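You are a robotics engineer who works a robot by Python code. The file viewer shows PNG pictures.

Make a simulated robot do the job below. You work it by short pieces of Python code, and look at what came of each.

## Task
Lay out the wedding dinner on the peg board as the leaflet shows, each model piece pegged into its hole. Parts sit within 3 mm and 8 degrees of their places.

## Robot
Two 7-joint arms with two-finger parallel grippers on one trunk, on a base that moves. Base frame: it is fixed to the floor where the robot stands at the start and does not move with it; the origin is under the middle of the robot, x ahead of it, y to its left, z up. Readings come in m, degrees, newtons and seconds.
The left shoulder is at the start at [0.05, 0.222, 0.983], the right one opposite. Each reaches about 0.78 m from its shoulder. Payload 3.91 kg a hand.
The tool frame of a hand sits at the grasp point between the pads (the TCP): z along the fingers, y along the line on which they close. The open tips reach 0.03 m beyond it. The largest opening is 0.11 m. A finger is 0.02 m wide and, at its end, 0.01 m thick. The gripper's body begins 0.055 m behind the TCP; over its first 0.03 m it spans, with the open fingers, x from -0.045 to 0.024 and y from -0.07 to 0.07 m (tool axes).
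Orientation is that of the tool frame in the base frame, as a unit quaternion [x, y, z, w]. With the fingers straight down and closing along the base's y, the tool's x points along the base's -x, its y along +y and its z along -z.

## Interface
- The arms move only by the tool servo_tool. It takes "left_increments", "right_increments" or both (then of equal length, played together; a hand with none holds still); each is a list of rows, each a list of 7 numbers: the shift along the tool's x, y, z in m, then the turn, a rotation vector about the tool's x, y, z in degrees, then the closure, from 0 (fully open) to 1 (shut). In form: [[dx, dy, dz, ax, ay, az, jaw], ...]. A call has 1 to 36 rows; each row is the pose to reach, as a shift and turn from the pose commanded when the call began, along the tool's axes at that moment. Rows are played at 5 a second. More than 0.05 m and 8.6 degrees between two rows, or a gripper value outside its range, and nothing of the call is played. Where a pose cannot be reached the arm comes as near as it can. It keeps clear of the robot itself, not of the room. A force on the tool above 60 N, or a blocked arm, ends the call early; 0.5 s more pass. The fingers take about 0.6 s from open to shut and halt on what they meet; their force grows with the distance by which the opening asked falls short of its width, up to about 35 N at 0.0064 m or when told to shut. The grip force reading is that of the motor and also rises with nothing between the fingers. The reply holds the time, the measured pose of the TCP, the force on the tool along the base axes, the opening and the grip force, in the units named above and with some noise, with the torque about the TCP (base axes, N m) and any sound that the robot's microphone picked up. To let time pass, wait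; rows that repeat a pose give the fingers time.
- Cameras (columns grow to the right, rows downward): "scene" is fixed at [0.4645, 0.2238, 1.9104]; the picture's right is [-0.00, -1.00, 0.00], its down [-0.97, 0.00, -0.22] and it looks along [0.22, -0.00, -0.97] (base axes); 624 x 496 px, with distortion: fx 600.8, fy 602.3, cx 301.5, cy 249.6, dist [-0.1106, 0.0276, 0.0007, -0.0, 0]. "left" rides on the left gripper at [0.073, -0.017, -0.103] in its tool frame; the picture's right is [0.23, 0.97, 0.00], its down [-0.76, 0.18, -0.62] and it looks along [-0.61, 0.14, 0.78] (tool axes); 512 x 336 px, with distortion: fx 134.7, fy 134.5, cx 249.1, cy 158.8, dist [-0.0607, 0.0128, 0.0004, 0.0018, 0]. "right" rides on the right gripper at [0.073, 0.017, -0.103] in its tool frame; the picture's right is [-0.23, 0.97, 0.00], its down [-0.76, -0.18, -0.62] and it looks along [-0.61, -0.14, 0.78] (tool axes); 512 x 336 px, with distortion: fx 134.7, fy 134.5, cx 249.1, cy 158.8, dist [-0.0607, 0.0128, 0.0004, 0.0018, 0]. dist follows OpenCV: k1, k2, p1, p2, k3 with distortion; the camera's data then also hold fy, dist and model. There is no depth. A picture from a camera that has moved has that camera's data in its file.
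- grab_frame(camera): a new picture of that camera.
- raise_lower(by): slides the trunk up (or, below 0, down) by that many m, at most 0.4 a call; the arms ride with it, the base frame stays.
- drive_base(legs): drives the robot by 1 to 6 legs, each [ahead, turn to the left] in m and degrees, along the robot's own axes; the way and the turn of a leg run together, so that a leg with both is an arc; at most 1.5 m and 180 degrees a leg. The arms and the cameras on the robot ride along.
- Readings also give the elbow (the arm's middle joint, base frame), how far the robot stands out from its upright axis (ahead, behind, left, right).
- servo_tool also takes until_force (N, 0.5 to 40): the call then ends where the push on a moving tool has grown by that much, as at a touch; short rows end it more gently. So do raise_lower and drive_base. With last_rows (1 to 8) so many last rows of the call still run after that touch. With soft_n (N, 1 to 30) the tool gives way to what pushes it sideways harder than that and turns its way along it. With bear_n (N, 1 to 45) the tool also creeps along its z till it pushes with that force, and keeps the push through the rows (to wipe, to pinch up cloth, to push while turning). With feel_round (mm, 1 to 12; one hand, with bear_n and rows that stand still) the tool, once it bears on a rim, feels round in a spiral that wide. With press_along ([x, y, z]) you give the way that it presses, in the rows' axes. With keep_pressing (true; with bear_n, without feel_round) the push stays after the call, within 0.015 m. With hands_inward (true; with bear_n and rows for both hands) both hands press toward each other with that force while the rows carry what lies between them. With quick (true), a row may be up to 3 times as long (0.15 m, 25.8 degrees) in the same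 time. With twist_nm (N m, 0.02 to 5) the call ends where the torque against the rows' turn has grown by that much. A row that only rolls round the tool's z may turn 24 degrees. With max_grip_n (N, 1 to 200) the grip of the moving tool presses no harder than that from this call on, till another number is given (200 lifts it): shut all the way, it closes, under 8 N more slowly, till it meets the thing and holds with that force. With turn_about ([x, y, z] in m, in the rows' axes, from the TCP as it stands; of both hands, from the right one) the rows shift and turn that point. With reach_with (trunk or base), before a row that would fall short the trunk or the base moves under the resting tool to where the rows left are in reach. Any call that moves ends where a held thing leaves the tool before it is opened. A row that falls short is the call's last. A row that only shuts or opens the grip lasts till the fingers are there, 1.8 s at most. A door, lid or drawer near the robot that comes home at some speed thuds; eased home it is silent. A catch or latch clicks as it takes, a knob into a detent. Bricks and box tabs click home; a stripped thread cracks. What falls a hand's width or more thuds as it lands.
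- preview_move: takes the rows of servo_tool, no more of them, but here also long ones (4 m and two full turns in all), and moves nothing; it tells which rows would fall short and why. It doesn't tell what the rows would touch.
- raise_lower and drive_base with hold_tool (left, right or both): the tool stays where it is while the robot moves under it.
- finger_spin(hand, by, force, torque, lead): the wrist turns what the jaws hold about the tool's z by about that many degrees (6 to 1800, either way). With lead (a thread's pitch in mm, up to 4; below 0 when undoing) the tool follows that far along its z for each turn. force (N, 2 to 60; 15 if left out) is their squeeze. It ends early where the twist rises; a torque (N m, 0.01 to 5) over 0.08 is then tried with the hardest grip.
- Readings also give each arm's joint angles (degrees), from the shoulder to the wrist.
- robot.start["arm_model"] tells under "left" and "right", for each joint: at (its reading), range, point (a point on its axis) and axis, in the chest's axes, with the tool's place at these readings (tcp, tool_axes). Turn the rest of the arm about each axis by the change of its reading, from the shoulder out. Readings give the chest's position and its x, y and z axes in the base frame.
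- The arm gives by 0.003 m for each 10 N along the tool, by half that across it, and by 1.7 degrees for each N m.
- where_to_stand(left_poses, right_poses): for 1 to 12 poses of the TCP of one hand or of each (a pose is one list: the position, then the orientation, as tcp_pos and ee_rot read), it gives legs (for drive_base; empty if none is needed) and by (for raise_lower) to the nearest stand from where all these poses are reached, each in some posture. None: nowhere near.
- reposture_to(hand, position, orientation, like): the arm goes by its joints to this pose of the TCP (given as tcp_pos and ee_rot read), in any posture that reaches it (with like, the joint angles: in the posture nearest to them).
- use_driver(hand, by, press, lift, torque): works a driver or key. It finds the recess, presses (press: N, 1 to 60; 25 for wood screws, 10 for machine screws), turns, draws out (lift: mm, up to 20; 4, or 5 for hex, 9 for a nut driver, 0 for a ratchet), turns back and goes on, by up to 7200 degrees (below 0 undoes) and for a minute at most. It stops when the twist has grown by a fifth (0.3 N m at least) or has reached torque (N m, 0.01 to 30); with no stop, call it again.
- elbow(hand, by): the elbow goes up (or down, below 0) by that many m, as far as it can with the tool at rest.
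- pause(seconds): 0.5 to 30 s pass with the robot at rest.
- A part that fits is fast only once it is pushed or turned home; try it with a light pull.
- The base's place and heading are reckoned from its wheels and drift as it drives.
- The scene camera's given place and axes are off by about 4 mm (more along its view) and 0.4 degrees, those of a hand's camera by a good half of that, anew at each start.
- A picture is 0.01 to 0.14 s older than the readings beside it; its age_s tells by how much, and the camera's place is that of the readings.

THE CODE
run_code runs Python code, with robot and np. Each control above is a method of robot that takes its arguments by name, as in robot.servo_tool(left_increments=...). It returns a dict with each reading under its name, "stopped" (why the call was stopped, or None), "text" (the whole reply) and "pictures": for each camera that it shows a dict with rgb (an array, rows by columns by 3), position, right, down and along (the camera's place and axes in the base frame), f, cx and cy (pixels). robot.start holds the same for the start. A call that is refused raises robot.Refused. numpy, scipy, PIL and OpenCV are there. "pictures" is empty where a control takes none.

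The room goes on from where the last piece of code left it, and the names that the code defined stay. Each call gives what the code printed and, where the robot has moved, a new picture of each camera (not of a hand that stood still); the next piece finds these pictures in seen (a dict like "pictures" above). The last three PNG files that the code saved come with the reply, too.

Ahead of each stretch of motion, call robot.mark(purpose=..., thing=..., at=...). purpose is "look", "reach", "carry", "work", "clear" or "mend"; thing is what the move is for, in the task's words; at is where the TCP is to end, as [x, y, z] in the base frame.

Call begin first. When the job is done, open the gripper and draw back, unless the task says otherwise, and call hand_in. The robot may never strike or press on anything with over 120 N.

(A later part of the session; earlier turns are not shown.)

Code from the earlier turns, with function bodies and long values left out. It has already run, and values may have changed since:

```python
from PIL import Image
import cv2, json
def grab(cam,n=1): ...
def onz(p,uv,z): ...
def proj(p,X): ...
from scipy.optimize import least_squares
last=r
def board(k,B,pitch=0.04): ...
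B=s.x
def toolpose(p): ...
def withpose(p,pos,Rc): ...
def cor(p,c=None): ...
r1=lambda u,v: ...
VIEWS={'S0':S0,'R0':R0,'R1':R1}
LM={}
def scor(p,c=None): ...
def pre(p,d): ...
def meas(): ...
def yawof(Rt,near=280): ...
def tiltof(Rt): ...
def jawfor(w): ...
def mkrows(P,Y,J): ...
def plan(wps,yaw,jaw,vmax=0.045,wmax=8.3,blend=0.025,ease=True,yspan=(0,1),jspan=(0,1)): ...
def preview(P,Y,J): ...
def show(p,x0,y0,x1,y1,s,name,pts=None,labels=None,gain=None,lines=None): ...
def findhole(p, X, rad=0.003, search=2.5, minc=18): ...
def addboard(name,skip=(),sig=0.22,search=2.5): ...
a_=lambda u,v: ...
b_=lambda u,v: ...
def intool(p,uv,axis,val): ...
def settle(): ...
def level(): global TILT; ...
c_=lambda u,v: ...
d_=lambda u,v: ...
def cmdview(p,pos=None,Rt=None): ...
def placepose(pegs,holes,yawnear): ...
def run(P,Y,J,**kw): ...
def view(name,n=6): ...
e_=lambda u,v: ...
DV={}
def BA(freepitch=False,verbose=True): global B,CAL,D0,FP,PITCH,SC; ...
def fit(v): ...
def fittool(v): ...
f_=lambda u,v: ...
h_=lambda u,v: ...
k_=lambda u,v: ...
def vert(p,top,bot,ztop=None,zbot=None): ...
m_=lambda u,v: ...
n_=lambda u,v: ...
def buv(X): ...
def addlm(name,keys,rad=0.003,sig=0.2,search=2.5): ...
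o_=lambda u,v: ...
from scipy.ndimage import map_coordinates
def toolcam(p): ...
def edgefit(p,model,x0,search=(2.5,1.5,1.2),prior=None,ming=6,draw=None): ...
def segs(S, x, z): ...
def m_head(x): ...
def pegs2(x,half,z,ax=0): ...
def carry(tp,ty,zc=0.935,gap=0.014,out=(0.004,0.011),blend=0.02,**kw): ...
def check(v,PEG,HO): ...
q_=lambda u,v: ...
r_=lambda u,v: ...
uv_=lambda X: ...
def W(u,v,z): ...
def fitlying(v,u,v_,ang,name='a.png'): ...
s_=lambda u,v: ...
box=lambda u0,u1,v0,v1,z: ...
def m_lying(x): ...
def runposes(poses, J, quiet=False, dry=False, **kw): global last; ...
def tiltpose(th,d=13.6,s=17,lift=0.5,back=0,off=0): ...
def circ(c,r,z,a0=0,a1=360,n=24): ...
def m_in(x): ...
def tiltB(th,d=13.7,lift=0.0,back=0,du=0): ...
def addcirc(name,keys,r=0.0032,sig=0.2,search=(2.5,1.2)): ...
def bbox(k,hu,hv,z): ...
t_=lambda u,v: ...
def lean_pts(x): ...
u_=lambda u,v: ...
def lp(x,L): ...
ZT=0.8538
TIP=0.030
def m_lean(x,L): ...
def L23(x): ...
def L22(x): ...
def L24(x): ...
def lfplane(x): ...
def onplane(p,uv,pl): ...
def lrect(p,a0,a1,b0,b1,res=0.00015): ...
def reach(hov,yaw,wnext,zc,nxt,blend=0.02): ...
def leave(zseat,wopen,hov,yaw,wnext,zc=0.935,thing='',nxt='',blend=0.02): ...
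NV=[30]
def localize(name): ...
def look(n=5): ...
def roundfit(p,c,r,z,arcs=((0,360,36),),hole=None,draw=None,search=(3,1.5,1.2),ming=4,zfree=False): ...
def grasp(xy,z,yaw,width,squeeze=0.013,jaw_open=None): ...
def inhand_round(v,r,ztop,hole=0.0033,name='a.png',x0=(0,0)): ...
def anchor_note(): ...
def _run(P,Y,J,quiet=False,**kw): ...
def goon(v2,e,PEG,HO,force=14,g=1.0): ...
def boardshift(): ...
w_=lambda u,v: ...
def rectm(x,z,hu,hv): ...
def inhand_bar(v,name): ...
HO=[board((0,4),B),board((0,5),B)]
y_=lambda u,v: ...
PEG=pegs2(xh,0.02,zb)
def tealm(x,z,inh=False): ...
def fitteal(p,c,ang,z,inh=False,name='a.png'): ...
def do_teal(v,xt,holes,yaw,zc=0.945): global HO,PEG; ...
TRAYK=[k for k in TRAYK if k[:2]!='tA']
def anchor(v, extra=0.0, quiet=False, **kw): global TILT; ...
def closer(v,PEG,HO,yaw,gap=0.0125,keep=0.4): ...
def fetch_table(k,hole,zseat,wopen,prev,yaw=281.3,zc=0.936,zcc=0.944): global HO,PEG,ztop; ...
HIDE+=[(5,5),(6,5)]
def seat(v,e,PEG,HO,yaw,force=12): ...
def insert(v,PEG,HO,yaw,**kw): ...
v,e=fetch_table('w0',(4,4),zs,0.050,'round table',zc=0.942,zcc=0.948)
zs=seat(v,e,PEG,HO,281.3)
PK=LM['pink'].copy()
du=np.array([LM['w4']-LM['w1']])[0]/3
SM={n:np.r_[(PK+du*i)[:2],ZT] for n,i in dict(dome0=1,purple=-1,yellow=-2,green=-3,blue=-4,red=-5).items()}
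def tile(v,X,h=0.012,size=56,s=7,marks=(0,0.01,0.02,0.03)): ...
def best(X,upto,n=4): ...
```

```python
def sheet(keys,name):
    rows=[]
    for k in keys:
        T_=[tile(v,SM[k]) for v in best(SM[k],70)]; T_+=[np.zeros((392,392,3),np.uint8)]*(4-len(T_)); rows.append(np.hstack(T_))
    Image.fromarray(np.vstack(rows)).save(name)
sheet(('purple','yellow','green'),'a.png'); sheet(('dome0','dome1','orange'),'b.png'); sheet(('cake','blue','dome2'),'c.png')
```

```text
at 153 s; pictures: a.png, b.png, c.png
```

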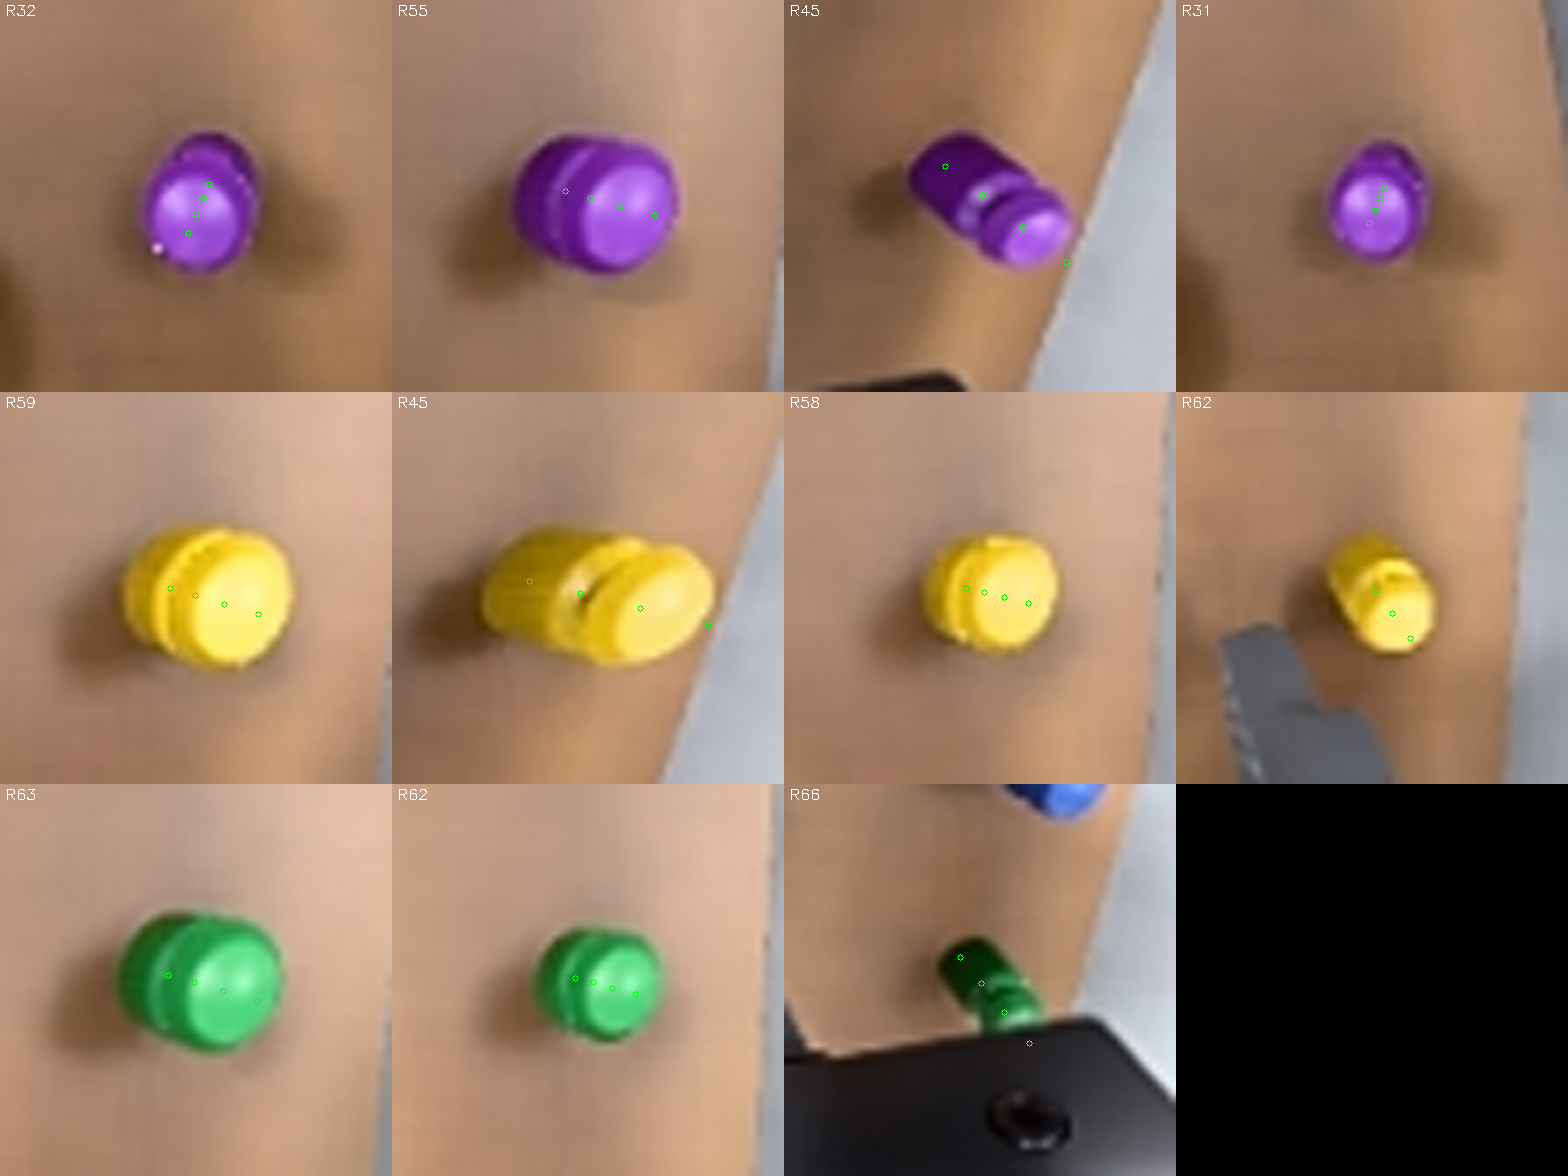

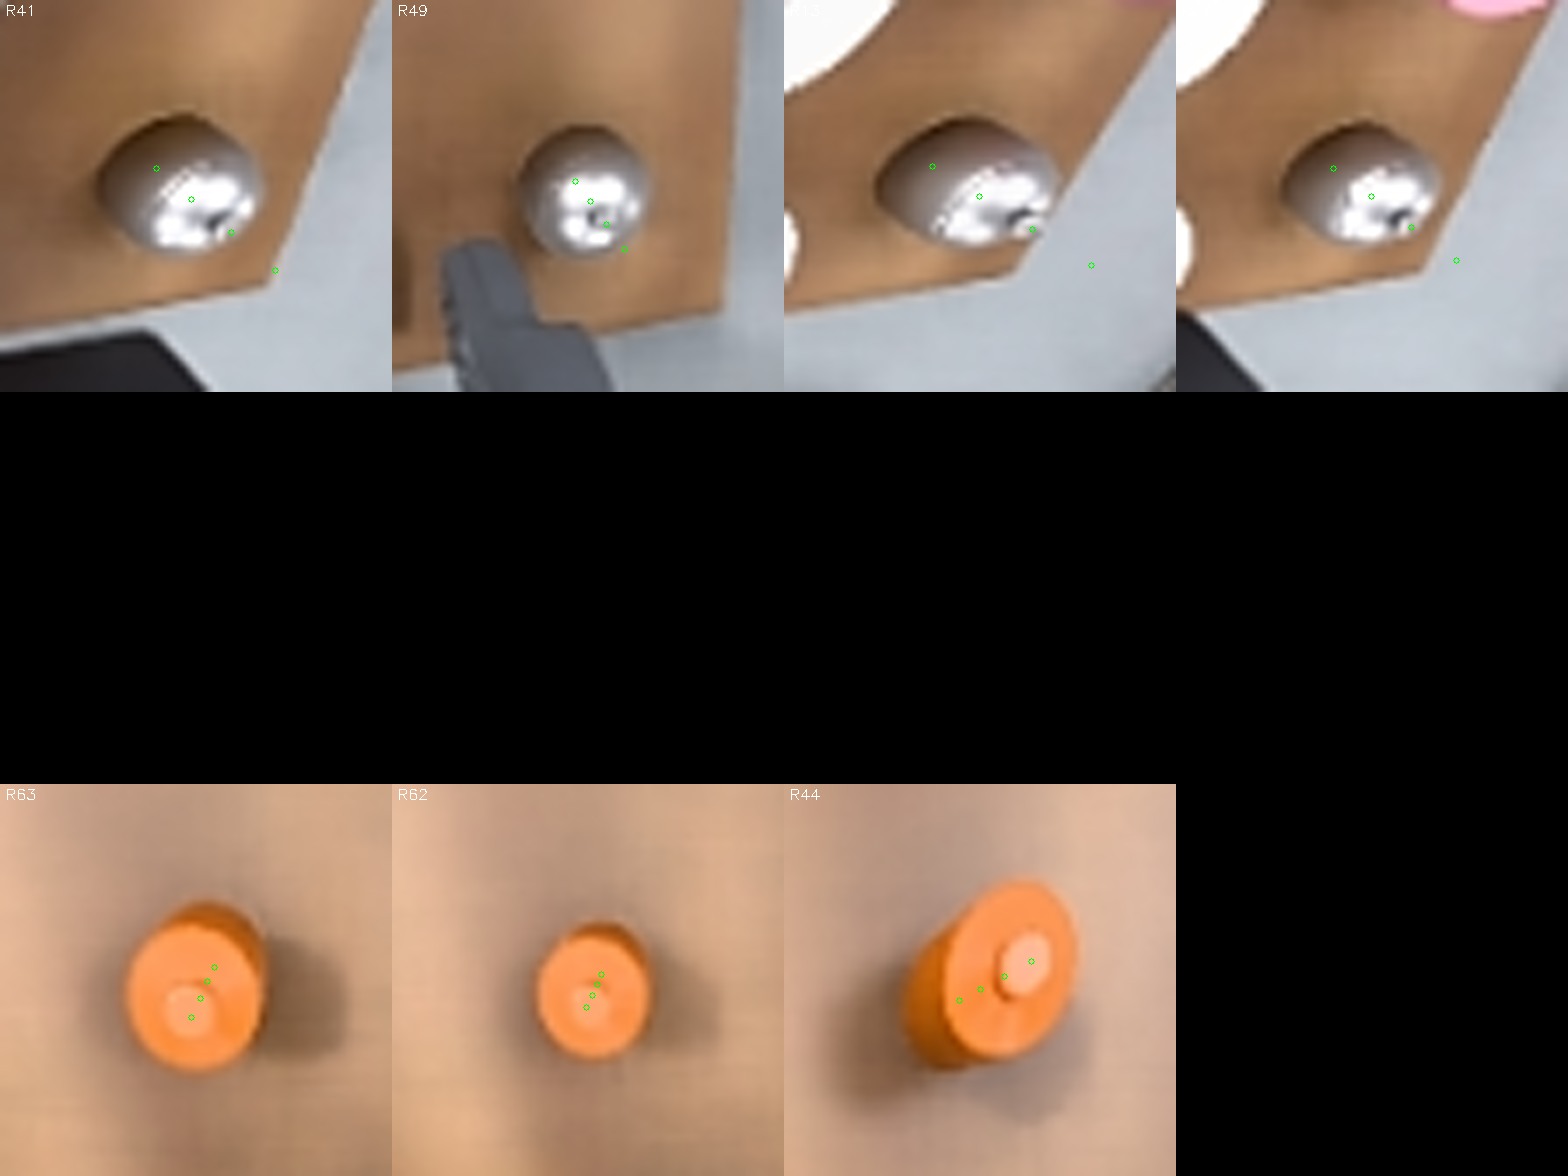

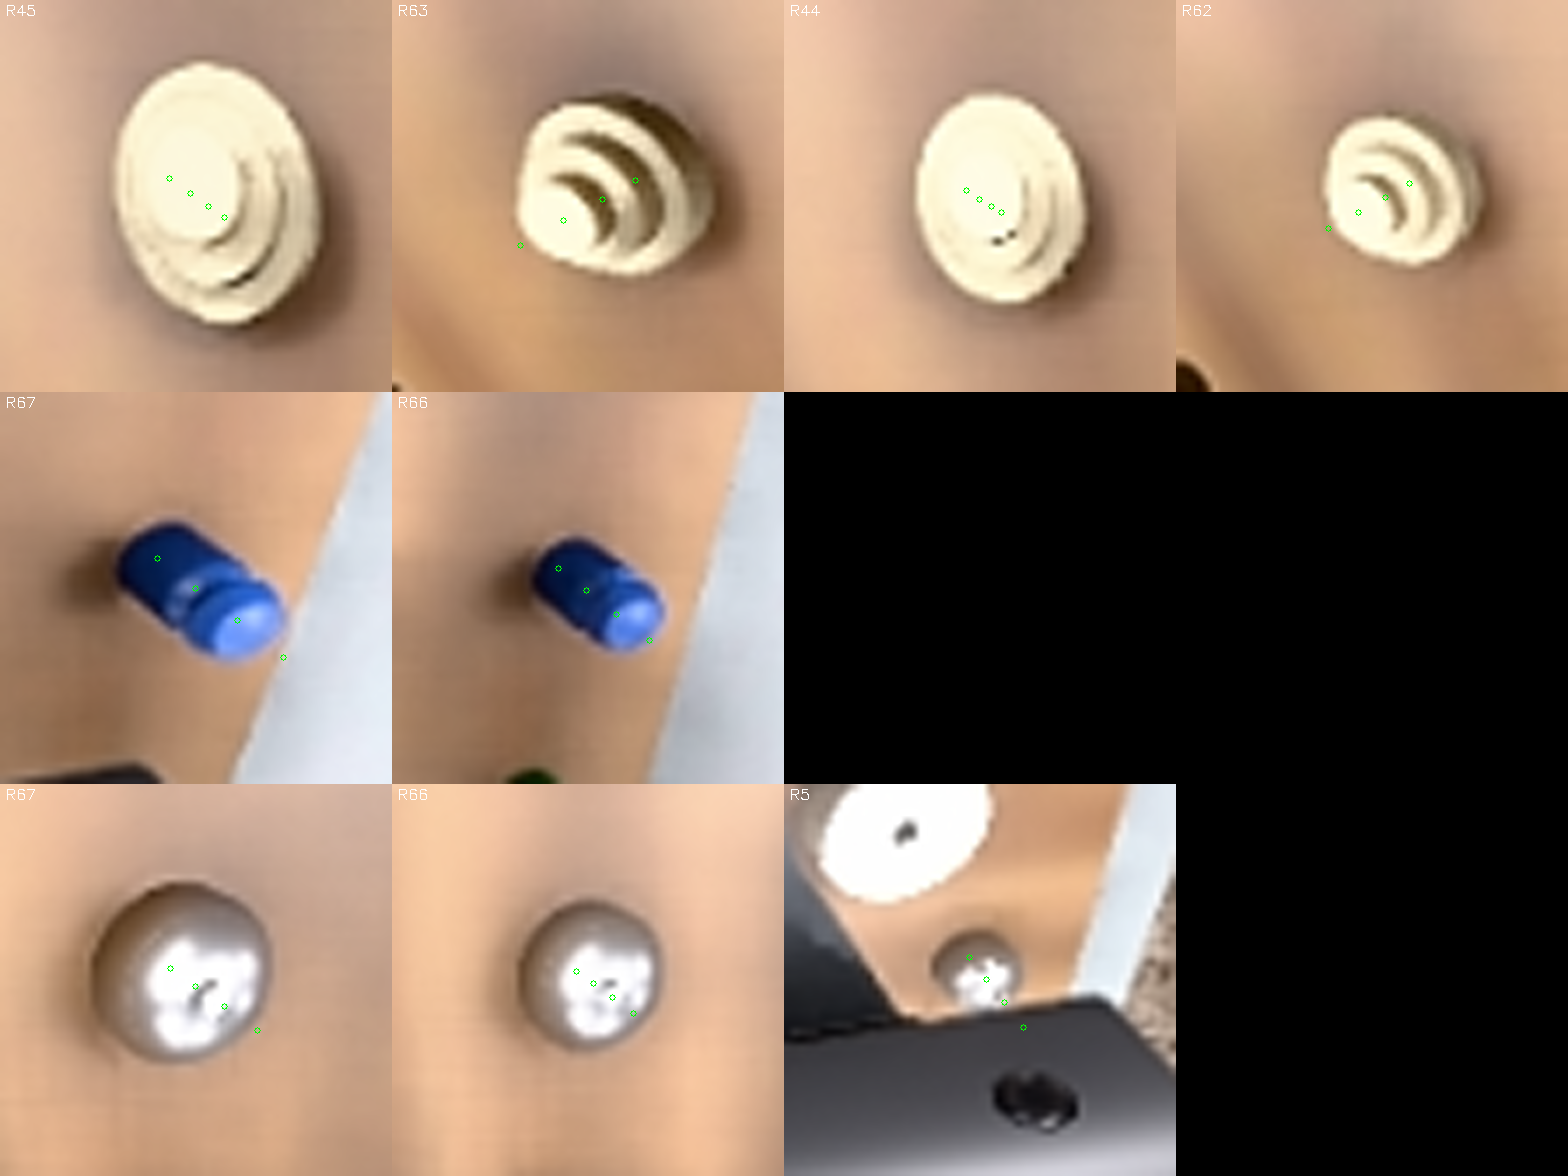

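```python
def revm(p,c,rb,rt,h,zb,sgn=1,ab=70,at=70,ct=None):
    # foot arc facing the camera and top arc facing away; sgn -1 in the tool frame (z down)
    d=p['position'][:2]-np.array(c[:2]); a=np.degrees(np.arctan2(d[1],d[0])); ct=c if ct is None else ct
    A=circ(c,rb,zb,a-ab,a+ab,15); Bc=circ(ct,rt,zb+sgn*h,a+180-at,a+180+at,13)
    return np.vstack([A[0],Bc[0]]),np.vstack([A[1],Bc[1]])
def edges(p,Pm,Tm,sr):
    img=np.asarray(p['rgb'],float); uv=proj(p,Pm); tn=proj(p,Pm+Tm*1e-4)-uv; tn/=np.linalg.norm(tn,axis=1,keepdims=True); n=np.c_[-tn[:,1],tn[:,0]]
    s=np.arange(-sr-1.5,sr+1.51,0.125); Q=uv[:,None]+n[:,None]*s[None,:,None]
    prof=np.stack([map_coordinates(img[...,c],[Q[...,1],Q[...,0]],order=3,mode='nearest') for c in range(3)],-1)
    gr=np.linalg.norm(np.gradient(prof,axis=1),axis=2); g2=np.where(np.abs(s)<=sr,gr,0); im=g2.argmax(1); gm=g2.max(1)
    w=np.clip(gr-0.5*gm[:,None],0,None)*(np.abs(s[None]-s[im][:,None])<=1.0); off=(w*s).sum(1)/np.maximum(w.sum(1),1e-9)
    return uv+n*off[:,None],n
def multifit(items,sh0):
    ks=list(items); x=np.r_[sh0,np.ravel([SM[k][:2] for k in ks])]; x0=x.copy()
    for sr in(3,2,1.2):
        E={(k,v):edges(fit(v),*revm(fit(v),x[3+2*i:5+2*i],*x[:3],ZT),sr) for i,k in enumerate(ks) for v in items[k]}; Pv={v:fit(v) for k in ks for v in items[k]}
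        f=lambda y:np.r_[np.concatenate([((proj(Pv[v],revm(Pv[v],y[3+2*i:5+2*i],*y[:3],ZT)[0])-E[k,v][0])*E[k,v][1]).sum(1) for i,k in enumerate(ks) for v in items[k]])/0.3,(y-x0)/0.003]
        s=least_squares(f,x,loss='soft_l1',x_scale='jac'); x=s.x
    print('shape mm',(x[:3]*1e3).round(2),'rms',round(np.sqrt(np.mean(s.fun**2))*0.3,2),{k:((x[3+2*i:5+2*i]-SM[k][:2])*1e3).round(1).tolist() for i,k in enumerate(ks)})
    for i,k in enumerate(ks): SM[k][:2]=x[3+2*i:5+2*i]
    return x[:3]
SH={}
SH['vase']=multifit({'purple':['R55','R45','R32'],'yellow':['R59','R45','R62'],'green':['R63'],'blue':['R67','R66']},[0.0065,0.006,0.020])
SH['dome']=multifit({'dome0':['R41','R49','R13'],'dome2':['R67','R66']},[0.0105,0.008,0.013])
SH['urn']=multifit({'orange':['R63','R62','R44']},[0.008,0.008,0.025])
SH['cake']=multifit({'cake':['R63','R62','R66','R2']},[0.011,0.005,0.022])
def tile2(v,k,sh,size=50,s=7):
    p=fit(v); X=SM[k]; c=proj(p,X+[0,0,0.012])[0]; x0=int(np.clip(c[0]-size/2,0,512-size)); y0=int(np.clip(c[1]-size/2,0,336-size))
    return show(p,x0,y0,x0+size,y0+size,s,None,revm(p,X,*sh,ZT)[0])
Image.fromarray(np.vstack([np.hstack([tile2(*a) for a in row]) for row in [[('R45','purple',SH['vase']),('R45','yellow',SH['vase']),('R67','blue',SH['vase']),('R63','green',SH['vase'])],[('R41','dome0',SH['dome']),('R49','dome0',SH['dome']),('R67','dome2',SH['dome']),('R44','orange',SH['urn'])],[('R63','orange',SH['urn']),('R63','cake',SH['cake']),('R66','cake',SH['cake']),('R2','cake',SH['cake'])]]])).save('a.png')
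```

```text
shape mm [ 6.37  4.98 23.29] rms 0.37 {'purple': [0.0, -0.2], 'yellow': [0.6, -0.1], 'green': [0.1, 0.4], 'blue': [0.6, -0.1]}
shape mm [10.35  6.84 13.65] rms 0.5 {'dome0': [0.3, -0.1], 'dome2': [-0.3, 0.1]}
shape mm [ 7.26  7.32 22.98] rms 0.42 {'orange': [-0.2, 0.1]}
shape mm [ 6.24  4.79 22.74] rms 0.8 {'cake': [1.3, 0.2]}
at 153 s; pictures: a.png
```

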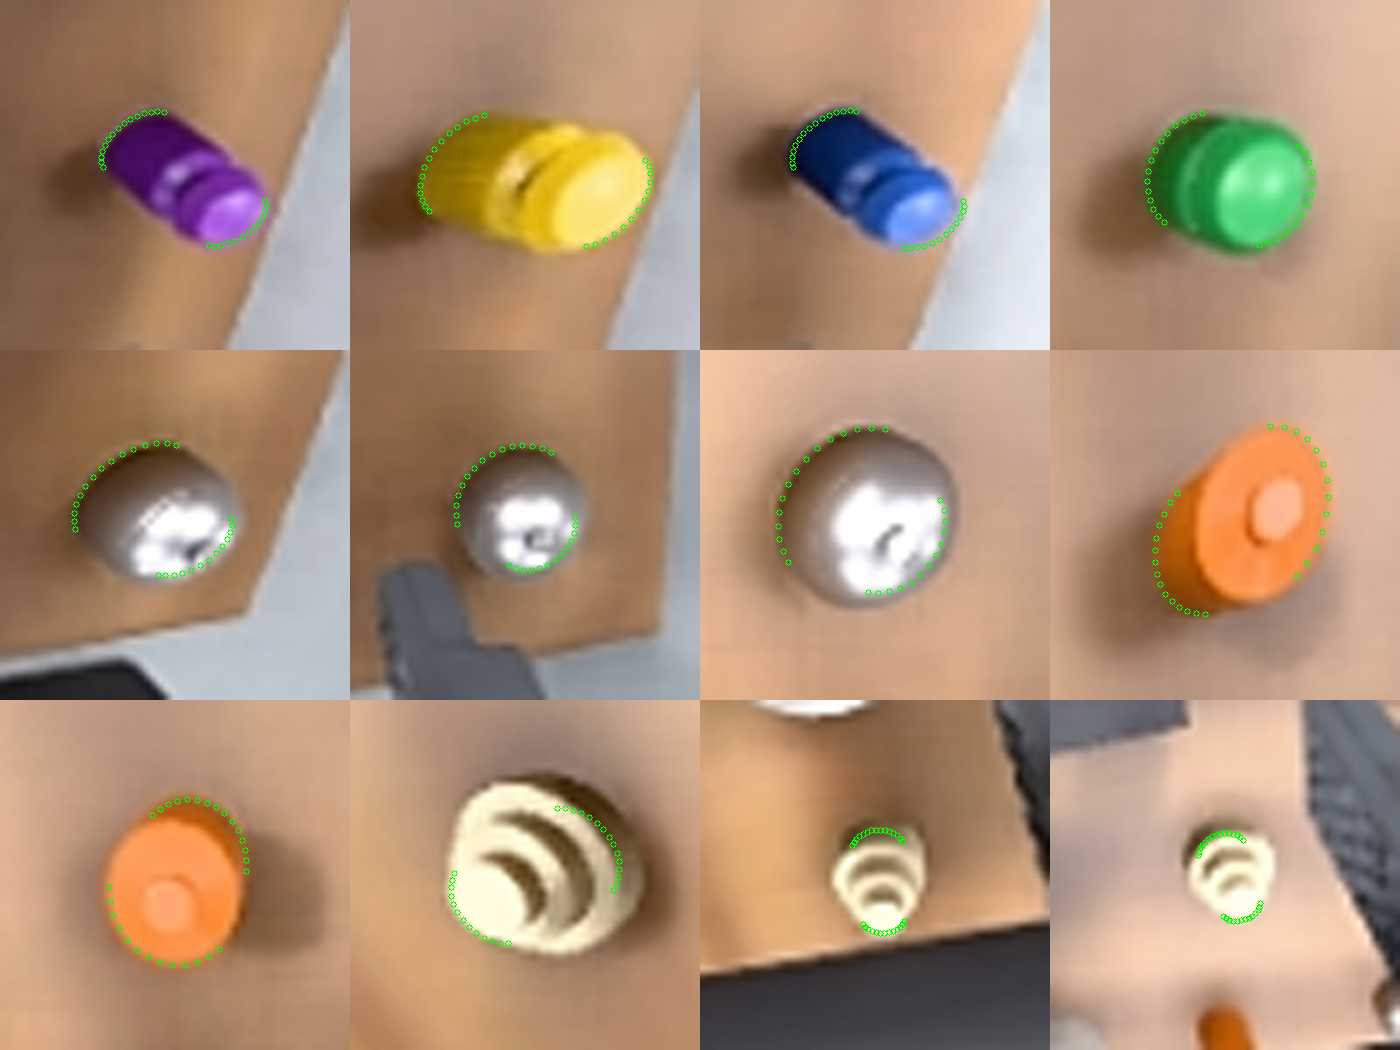

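```python
ZTOP=B[2]+0.0192
TH={}
def tophole(k,views,verbose=True):
    c=board(k,B); L=[]
    for v in views:
        p=fit(v); uv=proj(p,[c[0],c[1],ZTOP])[0]
        if not(8<uv[0]<504 and 8<uv[1]<185) or (np.r_[c[:2],ZTOP]-p['position'])@p['along']<0.03: continue
        x,rms,n=edgefit(p,lambda x:circ(x,x[2],ZTOP),[c[0],c[1],0.0033],search=(2.2,1.2),ming=12,prior=[0.01,0.01,0.001])
        if n>=20 and rms<0.25 and 0.0027<x[2]<0.0038 and np.linalg.norm(x[:2]-c[:2])<0.0016: L.append((v,x[:2],1/np.linalg.norm(np.r_[c[:2],ZTOP]-p['position'])**2))
    if L:
        TH[k]=np.r_[np.average([l[1] for l in L],0,[l[2] for l in L]),ZTOP]
    else: TH.setdefault(k,np.r_[c[:2],ZTOP])
    if verbose: print(k,'hole off mm',((TH[k]-c)[:2]*1e3).round(2),[(l[0],((l[1]-c[:2])*1e3).round(1).tolist()) for l in L])
    return TH[k]
def vr(a,b=None): return ['R%d'%i for i in range(a,(b or NV[0])+1)]
tophole((1,2),vr(54)); tophole((3,2),vr(58)); tophole((5,2),vr(62)); tophole((2,4),vr(66))
def fitsmall(p,c,sh,zb,sgn=1,name=None,ab=65,at=60,tiltfree=True):
    m=lambda x:revm(p,x[:2],*sh,zb,sgn,ab,at,ct=x[:2]+x[2:4])
    x,rms,n=edgefit(p,m,[c[0],c[1],0,0],search=(2.5,1.5,1.2),prior=[0.01,0.01,0.0015,0.0015],draw=(225,105,275,165,14,name) if name else None)
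    return x,rms,n
def goto_small(k,kind,zseat,wopen,prev,thing,wnext,yaw=281.3,zc=0.945):
    leave(zseat,wopen,np.r_[SM[k][:2],0.916],yaw,wnext,zc=zc,thing=prev,nxt=thing)
    v=look(); x,rms,n=fitsmall(fit(v),SM[k],SH[kind],ZT,name='c.png'); print(k,'off mm',((x[:2]-SM[k][:2])*1e3).round(1),'top',(x[2:]*1e3).round(1),round(rms,2),n)
    return v,x
v,x=goto_small('green','vase',zs,0.050,'round table','green vase',0.030)
```

```text
(1, 2) hole off mm [0.39 0.29] [('R56', [0.3, 0.2]), ('R57', [0.4, 0.3]), ('R64', [0.5, 0.3]), ('R65', [0.5, 0.3])]
(3, 2) hole off mm [-0.4   0.14] [('R60', [-0.4, 0.1]), ('R61', [-0.3, 0.1]), ('R64', [-0.4, 0.3]), ('R65', [-0.6, 0.3]), ('R68', [-0.4, 0.2]), ('R69', [-0.3, 0.1])]
(5, 2) hole off mm [-0.45  0.14] [('R68', [-0.5, 0.3]), ('R69', [-0.4, -0.0])]
(2, 4) hole off mm [ 0.19 -0.14] [('R68', [0.2, -0.1]), ('R69', [0.2, -0.2])]
t 156.8 tcp [0.7624 0.5039 0.9163] err [-0.5  0.3  0.3] F [0.2, 0.6, 0.1] open 0.0307 grip 0.0 | stop:  
R70 marks 0 [0. 0. 0.]
green off mm [-1.  -0.8] top [0.2 0.8] 0.27 28
at 157 s; pictures: scene, right, c.png
```

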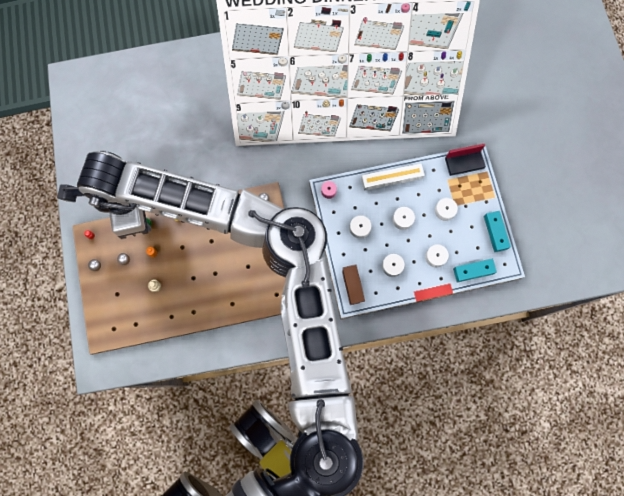

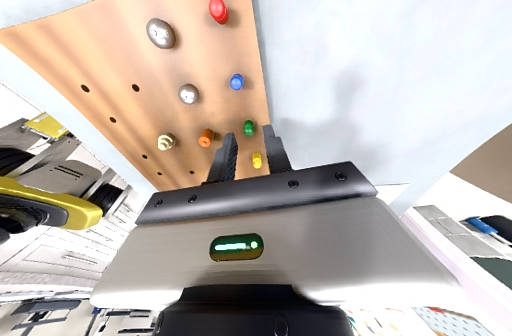

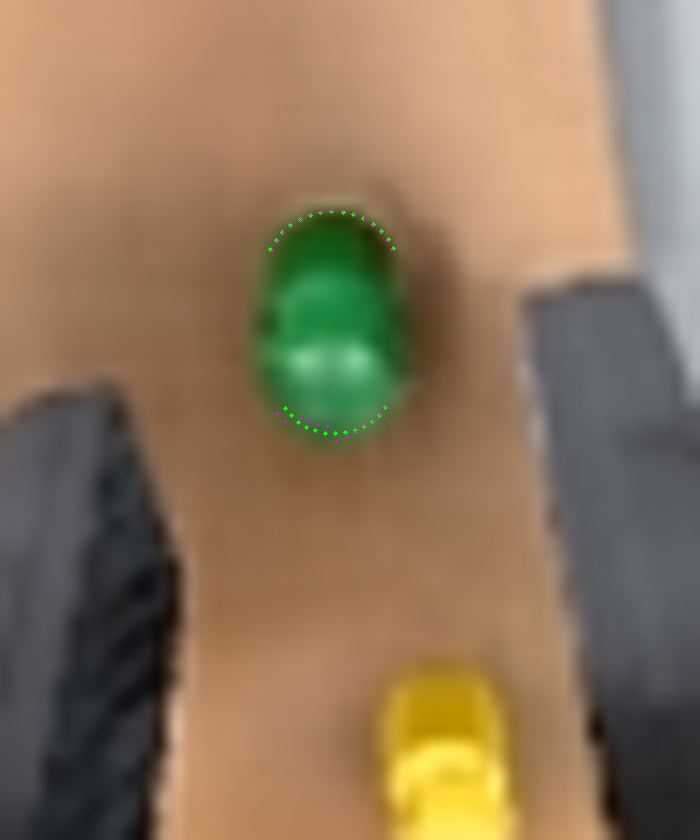

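```python
seedH={'h_'+k:(np.r_[LM[k][:2],ZT],a) for k,a in dict(w4=52,w3=57,w2=61,w1=65,w0=69,pink=35,tA_L=48,tA_R=48,tB_L=43,tB_R=43).items()}
seedH.update({'h_%d'%i:(W(u,0.003*-u,0),a) for i,(u,a) in enumerate([(-255.4,38),(-215.4,38),(-150.1,6),(-110.1,6),(-39.8,19),(40.1,19)])})
Sx=grab('scene',4)
for k,(c,a) in seedH.items():
    L=[]
    for vv in [w for w in VIEWS if w[0]=='R' and w in DV and int(w[1:])>=a]:
        p=fit(vv); dist=np.linalg.norm(c-p['position'])
        if dist<0.24:
            o=findhole(p,c,0.0043,search=2)
            if o is not None: L.append((onz(p,o,ZT)[0],1/dist**2))
    if L: LM[k]=np.average([l[0] for l in L],0,[l[1] for l in L]); TRAYK.append(k); print(k,len(L),((LM[k]-c)*1e3).round(1)[:2],(np.std([l[0] for l in L],0)[:2]*1e3).round(1),end=' | ')
def look(n=5):
    NV[0]+=1; v='R%d'%NV[0]; view(v,n); addboard(v,skip=HIDE); addlm(v,TRAYK,rad=0.0043,sig=0.3,search=2)
    print(v,'marks',localize(v),(DV[v][:3]*1e3).round(1)); return v
print(addlm(v,TRAYK,rad=0.0043,search=2),localize(v),DV[v][:3]*1e3)
x,rms,n=fitsmall(fit(v),SM['green'],SH['vase'],ZT); print(((x[:2]-SM['green'][:2])*1e3).round(1))
def inhand_small(v,kind,zb,name,x0=(0,0)):
    x,rms,n=fitsmall(toolcam(VIEWS[v]),x0,SH[kind],zb,-1,name,ab=55,at=50); print('in hand mm',(x*1e3).round(2),round(rms,2),n); return x
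def take_small(v,x,k,kind,width,target,thing,yaw=281.3,yaw2=281.3,ztip=0.0025,zcc=0.957):
    global PEG,HO,ZB,XH
    rest=anchor(v); c=0.7*x[:2]+0.3*SM[k][:2]; grasp(c-0.3*rest[:2],ZT+TIP+ztip-0.3*rest[2],yaw,width)
    v=look(); ZB=fittool(v)[0][2]-ZT
    XH=inhand_small(v,kind,ZB,'a.png'); PEG=np.array([[XH[0],0.0001,ZB]]); print('zb',round(ZB,4))
    assert width-0.0035<last['right_opening']<width+0.001
    anchor(v); HO=[target]; tp,ty=placepose(PEG,HO,yaw2)
    robot.mark(purpose='carry',thing=thing,at=tp.tolist())
    carry(tp,ty,zc=zcc,gap=0.016)
    if last['stopped']: raise Exception('stopped')
    v=look(); x2=inhand_small(v,kind,ZB,'b.png',XH[:2])
    if abs(x2[0]-XH[0])>0.0006: print('SHIFT?')
    return v,check(v,PEG,HO)
v,e=take_small(v,x,'green','vase',0.013,TH[5,2],'green vase')
```

```text
h_w3 1 [-0.1  0.1] [0. 0.] | h_w2 1 [0.1 0.9] [0. 0.] | h_w0 1 [-0.9  0.1] [0. 0.] | h_pink 6 [ 0.1 -0.1] [0.3 0.1] | h_tA_L 6 [-0.1 -0.1] [0.3 0.2] | h_tA_R 6 [-0.2 -0.2] [0.2 0.2] | h_tB_L 4 [-0.8 -0.5] [0.3 0.4] | h_tB_R 2 [-0.3 -0.5] [0.1 0.3] | h_0 2 [-0.3  0. ] [0.2 0.4] | h_1 2 [ 0.1 -0. ] [0.5 0.2] | h_2 8 [-0.7  0.3] [0.5 0.3] | h_3 13 [-0.7  0.1] [0.4 0.3] | h_4 8 [-0.9  0.2] [0.4 0.2] | h_5 5 [0.1 0.8] [1.1 0.7] | ['h_w0', 'h_tA_L', 'h_0', 'h_1', 'h_2', 'h_3'] (6, 0.17) [0.66455147 0.30634761 0.68765927]
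[-0.2 -0.8]
  off mm [0.2 0.6 1. ] turn [-0.16 -0.32  0.06] -> taken [0.1 0.3 0.7]
t 158.5 tcp [0.7627 0.5012 0.8859] err [-0.1 -1.8 -0.3] F [0.2, 0.2, -0.4] open 0.0116 grip 35.5 | stop:  
R71 marks (5, 0.17) [ 0.2  0.5 -0.1]
in hand mm [ 1.08 -0.02  0.23  1.42] 0.33 28
zb 0.0319
  off mm [ 0.3 -1.1 -0.5] turn [-0.1  -0.26 -0.03] -> taken [ 0.1 -0.4 -0.2]
t 162.5 tcp [ 0.7755 -0.0418  0.9244] err [ 0.  -1.1 -0.4] F [0.4, 0.3, 0.6] open 0.0116 grip 35.0 | stop:  
R72 marks (13, 0.12) [-0.7 -0.1 -0.5]
in hand mm [ 0.83 -0.    0.12  0.37] 0.2 28
peg - hole mm [[-0.82, -1.25, 15.06]] view fit [-0.74 -0.06 -0.55]
at 163 s; pictures: scene, right, a.png, b.png
```

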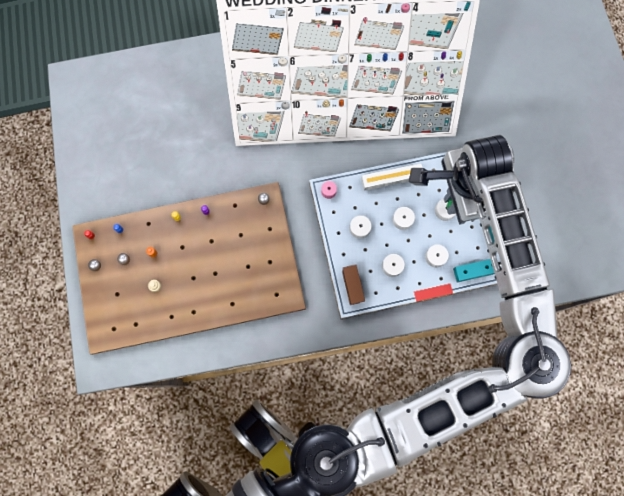

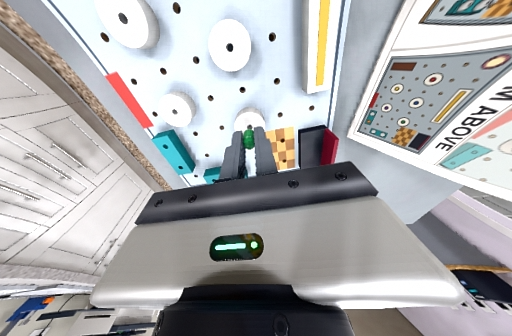

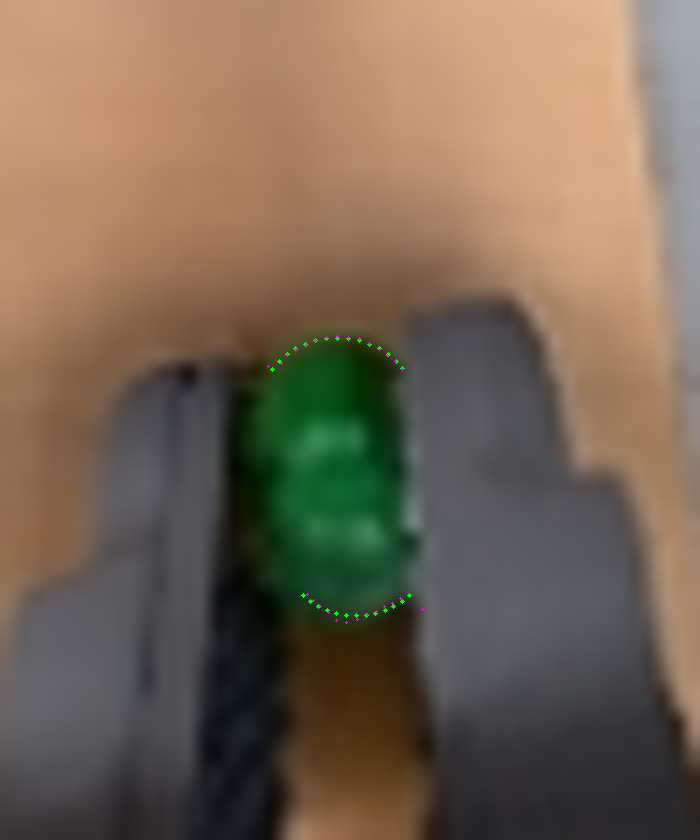

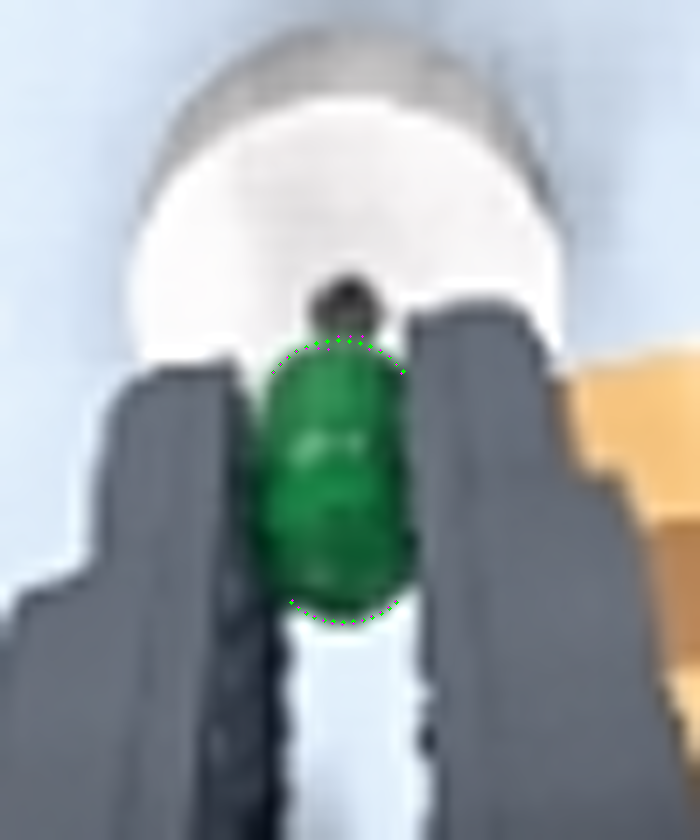

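```python
PEG[0,0]=0.00095
zs=seat(v,e,PEG,HO,281.3,force=10); v='R%d'%NV[0]; inhand_small(v,'vase',ZB,'a.png',XH[:2]);
```

```text
off mm [-0.8 -1.2 -0.9] turn [-0.16  0.1   0.03] -> taken [-0.4 -0.6 -0.5]
t 164.6 tcp [ 0.7766 -0.0398  0.9078] err [1.3 0.6 4. ] F [-0.2, -1.3, 2.4] open 0.0116 grip 34.6 | stop: stopped in row 6 (right hand): the force on the tool changed by as much as was asked; the  
R73 marks (12, 0.09) [-1.2 -0.9  0.2]
peg - hole mm [[0.02, -0.29, -0.77]] view fit [-1.18 -0.89  0.18]
in hand mm [ 1.06  0.01 -0.15  0.34] 0.1 28
at 165 s; pictures: scene, right, a.png
```

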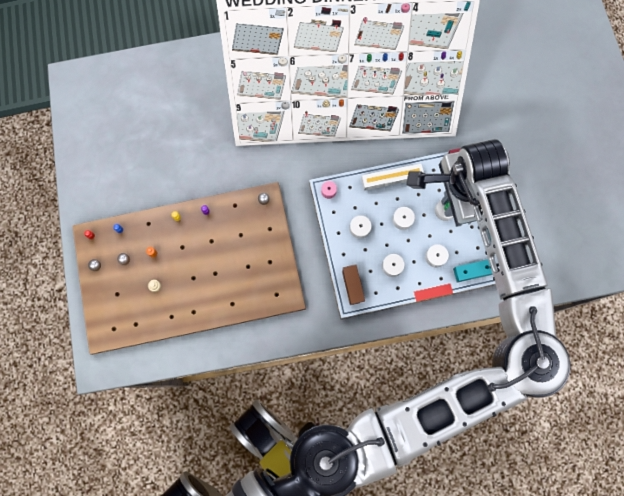

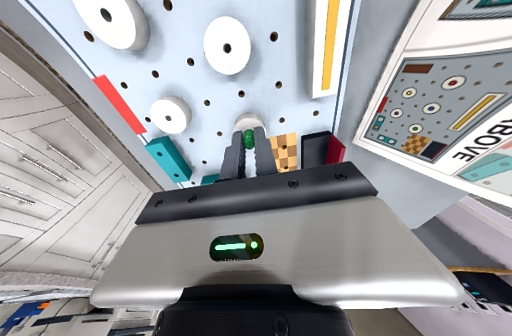

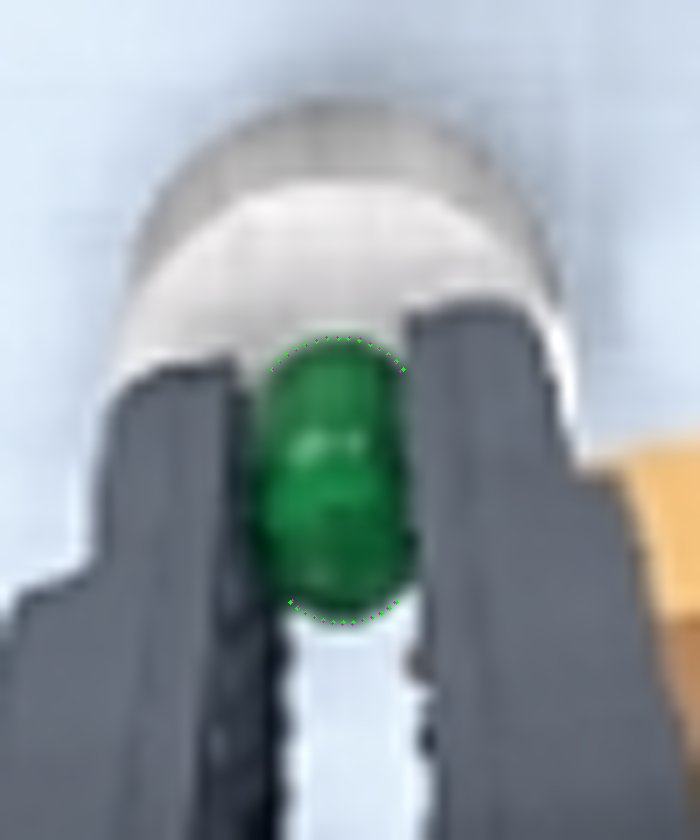

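```python
def fetch_small(k,kind,width,target,zs,prev,thing,wprev=0.028,wnext=0.030,zc=0.948,**kw):
    v,x=goto_small(k,kind,zs,wprev,prev,thing,wnext,zc=zc,yaw=kw.get('yaw',281.3))
    assert np.linalg.norm(x[:2]-SM[k][:2])<0.0025
    v,e=take_small(v,x,k,kind,width,target,thing,**kw)
    x2=fitsmall(toolcam(VIEWS[v]),XH[:2],SH[kind],ZB,-1,None,ab=55,at=50)[0]; PEG[0,0]=(x2[0]+XH[0])/2
    return v,check(v,PEG,HO)
tophole((3,2),vr(72)); tophole((4,4),vr(72))
v,e=fetch_small('blue','vase',0.013,TH[3,2],zs,'green vase','blue vase')
```

```text
(3, 2) hole off mm [-0.33  0.15] [('R72', [-0.4, 0.1]), ('R73', [-0.3, 0.2])]
(4, 4) hole off mm [-0.14 -0.54] [('R72', [-0.2, -0.4]), ('R73', [-0.1, -0.6])]
t 169.4 tcp [0.7524 0.5562 0.9173] err [-0.7  0.   1.3] F [-0.6, 0.4, -0.1] open 0.0297 grip 0.0 | stop:  
R74 marks (4, 0.15) [ 0.2  0.3 -0.1]
blue off mm [-1.4  0.2] top [-0.2  0. ] 0.11 28
  off mm [-0.3  0.4  1.1] turn [-0.01 -0.05  0.07] -> taken [-0.2  0.2  0.9]
t 171.1 tcp [0.7528 0.5557 0.8869] err [ 0.7 -0.6  0.6] F [-0.1, 0.3, -0.1] open 0.0118 grip 34.8 | stop:  
R75 marks (3, 0.13) [-0.1  0.3 -0.5]
in hand mm [-0.33  0.07 -0.29  0.3 ] 0.23 27
zb 0.0324
  off mm [ 0.8 -0.2 -0. ] turn [ 0.03 -0.14 -0.04] -> taken [ 0.3 -0.1 -0. ]
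t 174.9 tcp [0.76   0.0411 0.9244] err [ 0.3  2.  -1. ] F [0.2, -0.1, -0.8] open 0.0118 grip 35.1 | stop:  
R76 marks (16, 0.07) [-0.6 -0.3  0.2]
in hand mm [-0.72 -0.09  0.33  0.29] 0.25 28
peg - hole mm [[-0.4, 1.58, 15.38]] view fit [-0.61 -0.33  0.24]
peg - hole mm [[-0.36, 1.39, 15.38]] view fit [-0.61 -0.33  0.24]
at 175 s; pictures: scene, right, c.png, a.png, b.png
```

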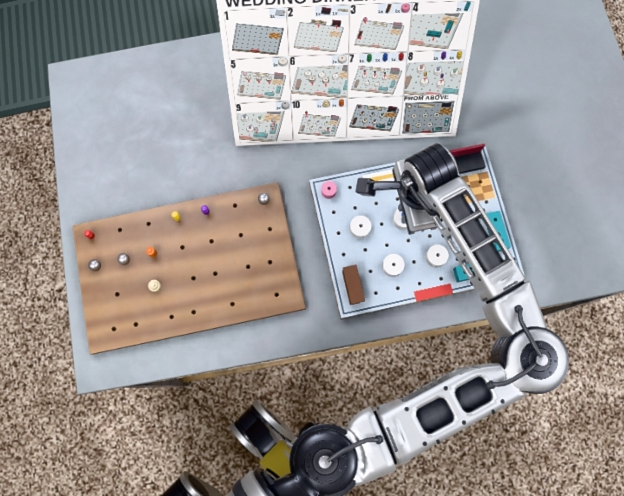

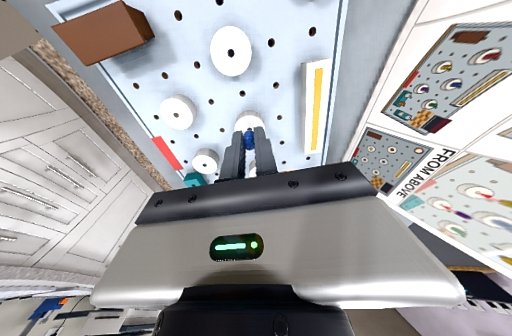

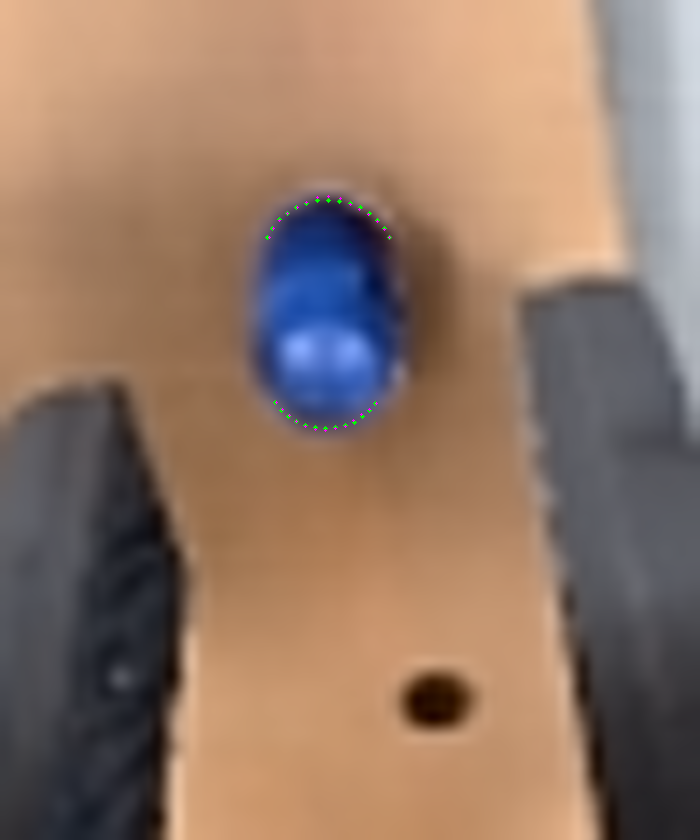

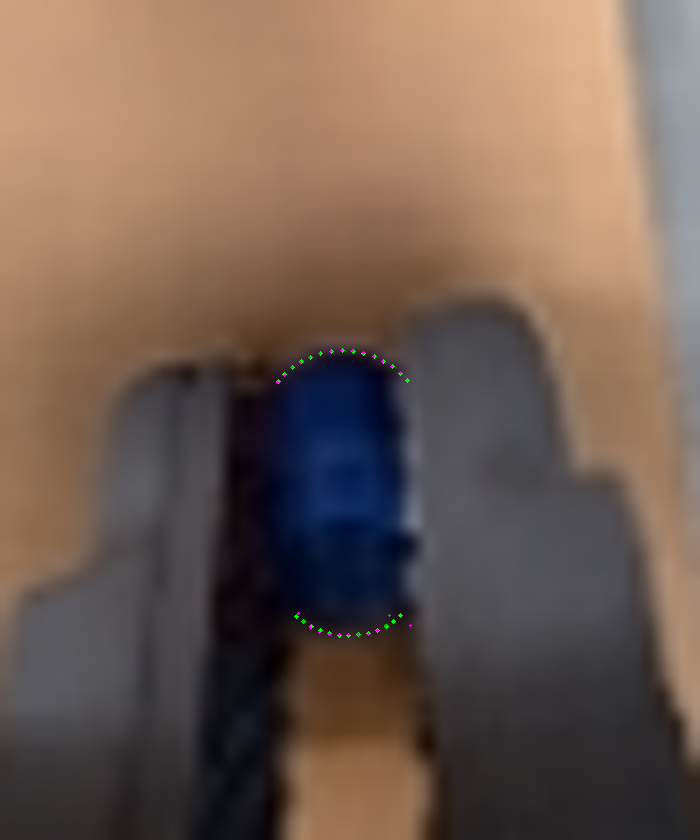

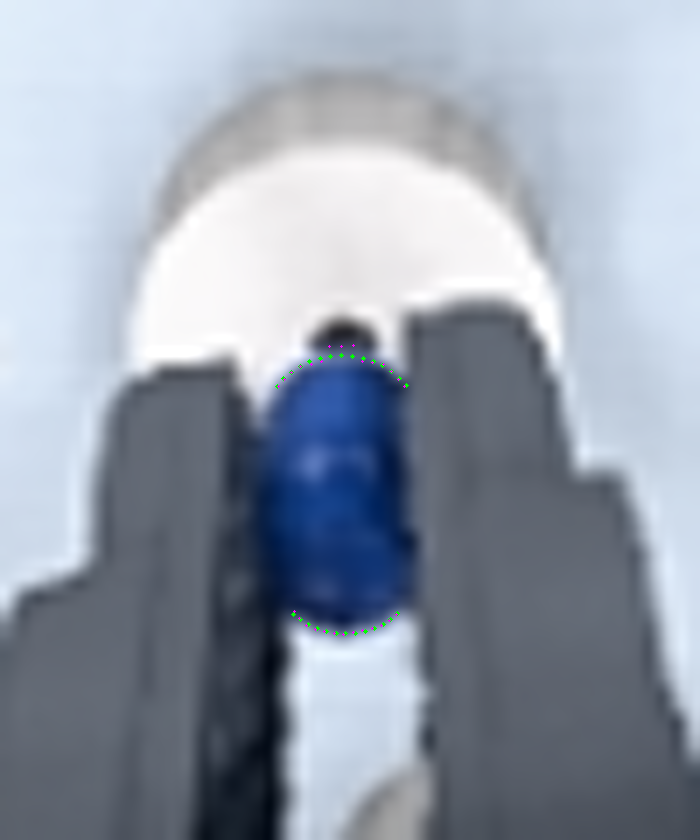

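```python
zs=seat(v,e,PEG,HO,281.3,force=10)
SM['red'][:2]=fitsmall(fit('R74'),[0.7414,0.6094],SH['vase'],ZT)[0][:2]; print(SM['red'])
tophole((1,2),vr(76))
v,e=fetch_small('red','vase',0.013,TH[1,2],zs,'blue vase','red vase')
```

```text
off mm [-0.4  1.6 -0.6] turn [ 0.04 -0.03 -0.02] -> taken [-0.2  0.8 -0.4]
t 176.4 tcp [0.7598 0.0391 0.9093] err [0.3 0.  5. ] F [0.4, -1.3, 10.2] open 0.0118 grip 34.8 | stop:  
R77 marks (13, 0.06) [-0.7 -0.3 -1. ]
peg - hole mm [[-0.27, -0.56, -0.94]] view fit [-0.68 -0.3  -1.01]
[0.74082621 0.60914946 0.8538    ]
(1, 2) hole off mm [0.35 0.27] [('R76', [0.5, 0.3]), ('R77', [0.3, 0.3])]
t 180.6 tcp [0.7432 0.6086 0.9181] err [ 2.4 -0.5  2.1] F [0.0, 0.1, 0.2] open 0.0294 grip 0.1 | stop:  
R78 marks (3, 0.22) [-0.   0.2 -0.2]
red off mm [ 1.1 -0.3] top [-0.2 -0.1] 0.16 28
  off mm [ 2.5 -0.3  1.8] turn [-0.07 -0.08  0.2 ] -> taken [ 1.5 -0.1  1.1]
t 182.4 tcp [0.7396 0.607  0.8854] err [-1.6 -2.  -0.7] F [0.7, 0.1, 0.5] open 0.0118 grip 35.1 | stop:  
R79 marks (2, 0.04) [ 0.3  0.  -0.4]
in hand mm [ 1.59 -0.09 -0.31 -4.75] 0.32 21
zb 0.0311
  off mm [-1.1 -1.9 -1.2] turn [ 0.05 -0.13  0.34] -> taken [-0.5 -0.7 -0.5]
t 186.2 tcp [0.7439 0.1166 0.9233] err [-1.4  0.8 -0.7] F [0.5, -0.2, 0.1] open 0.0118 grip 34.8 | stop:  
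R80 marks (11, 0.18) [-0.3 -0.7 -0.4]
in hand mm [1.45 0.13 0.36 0.08] 0.35 28
peg - hole mm [[-1.72, -0.06, 14.95]] view fit [-0.29 -0.71 -0.44]
peg - hole mm [[-1.7, -0.12, 14.95]] view fit [-0.29 -0.71 -0.44]
at 186 s; pictures: scene, right, c.png, a.png, b.png
```

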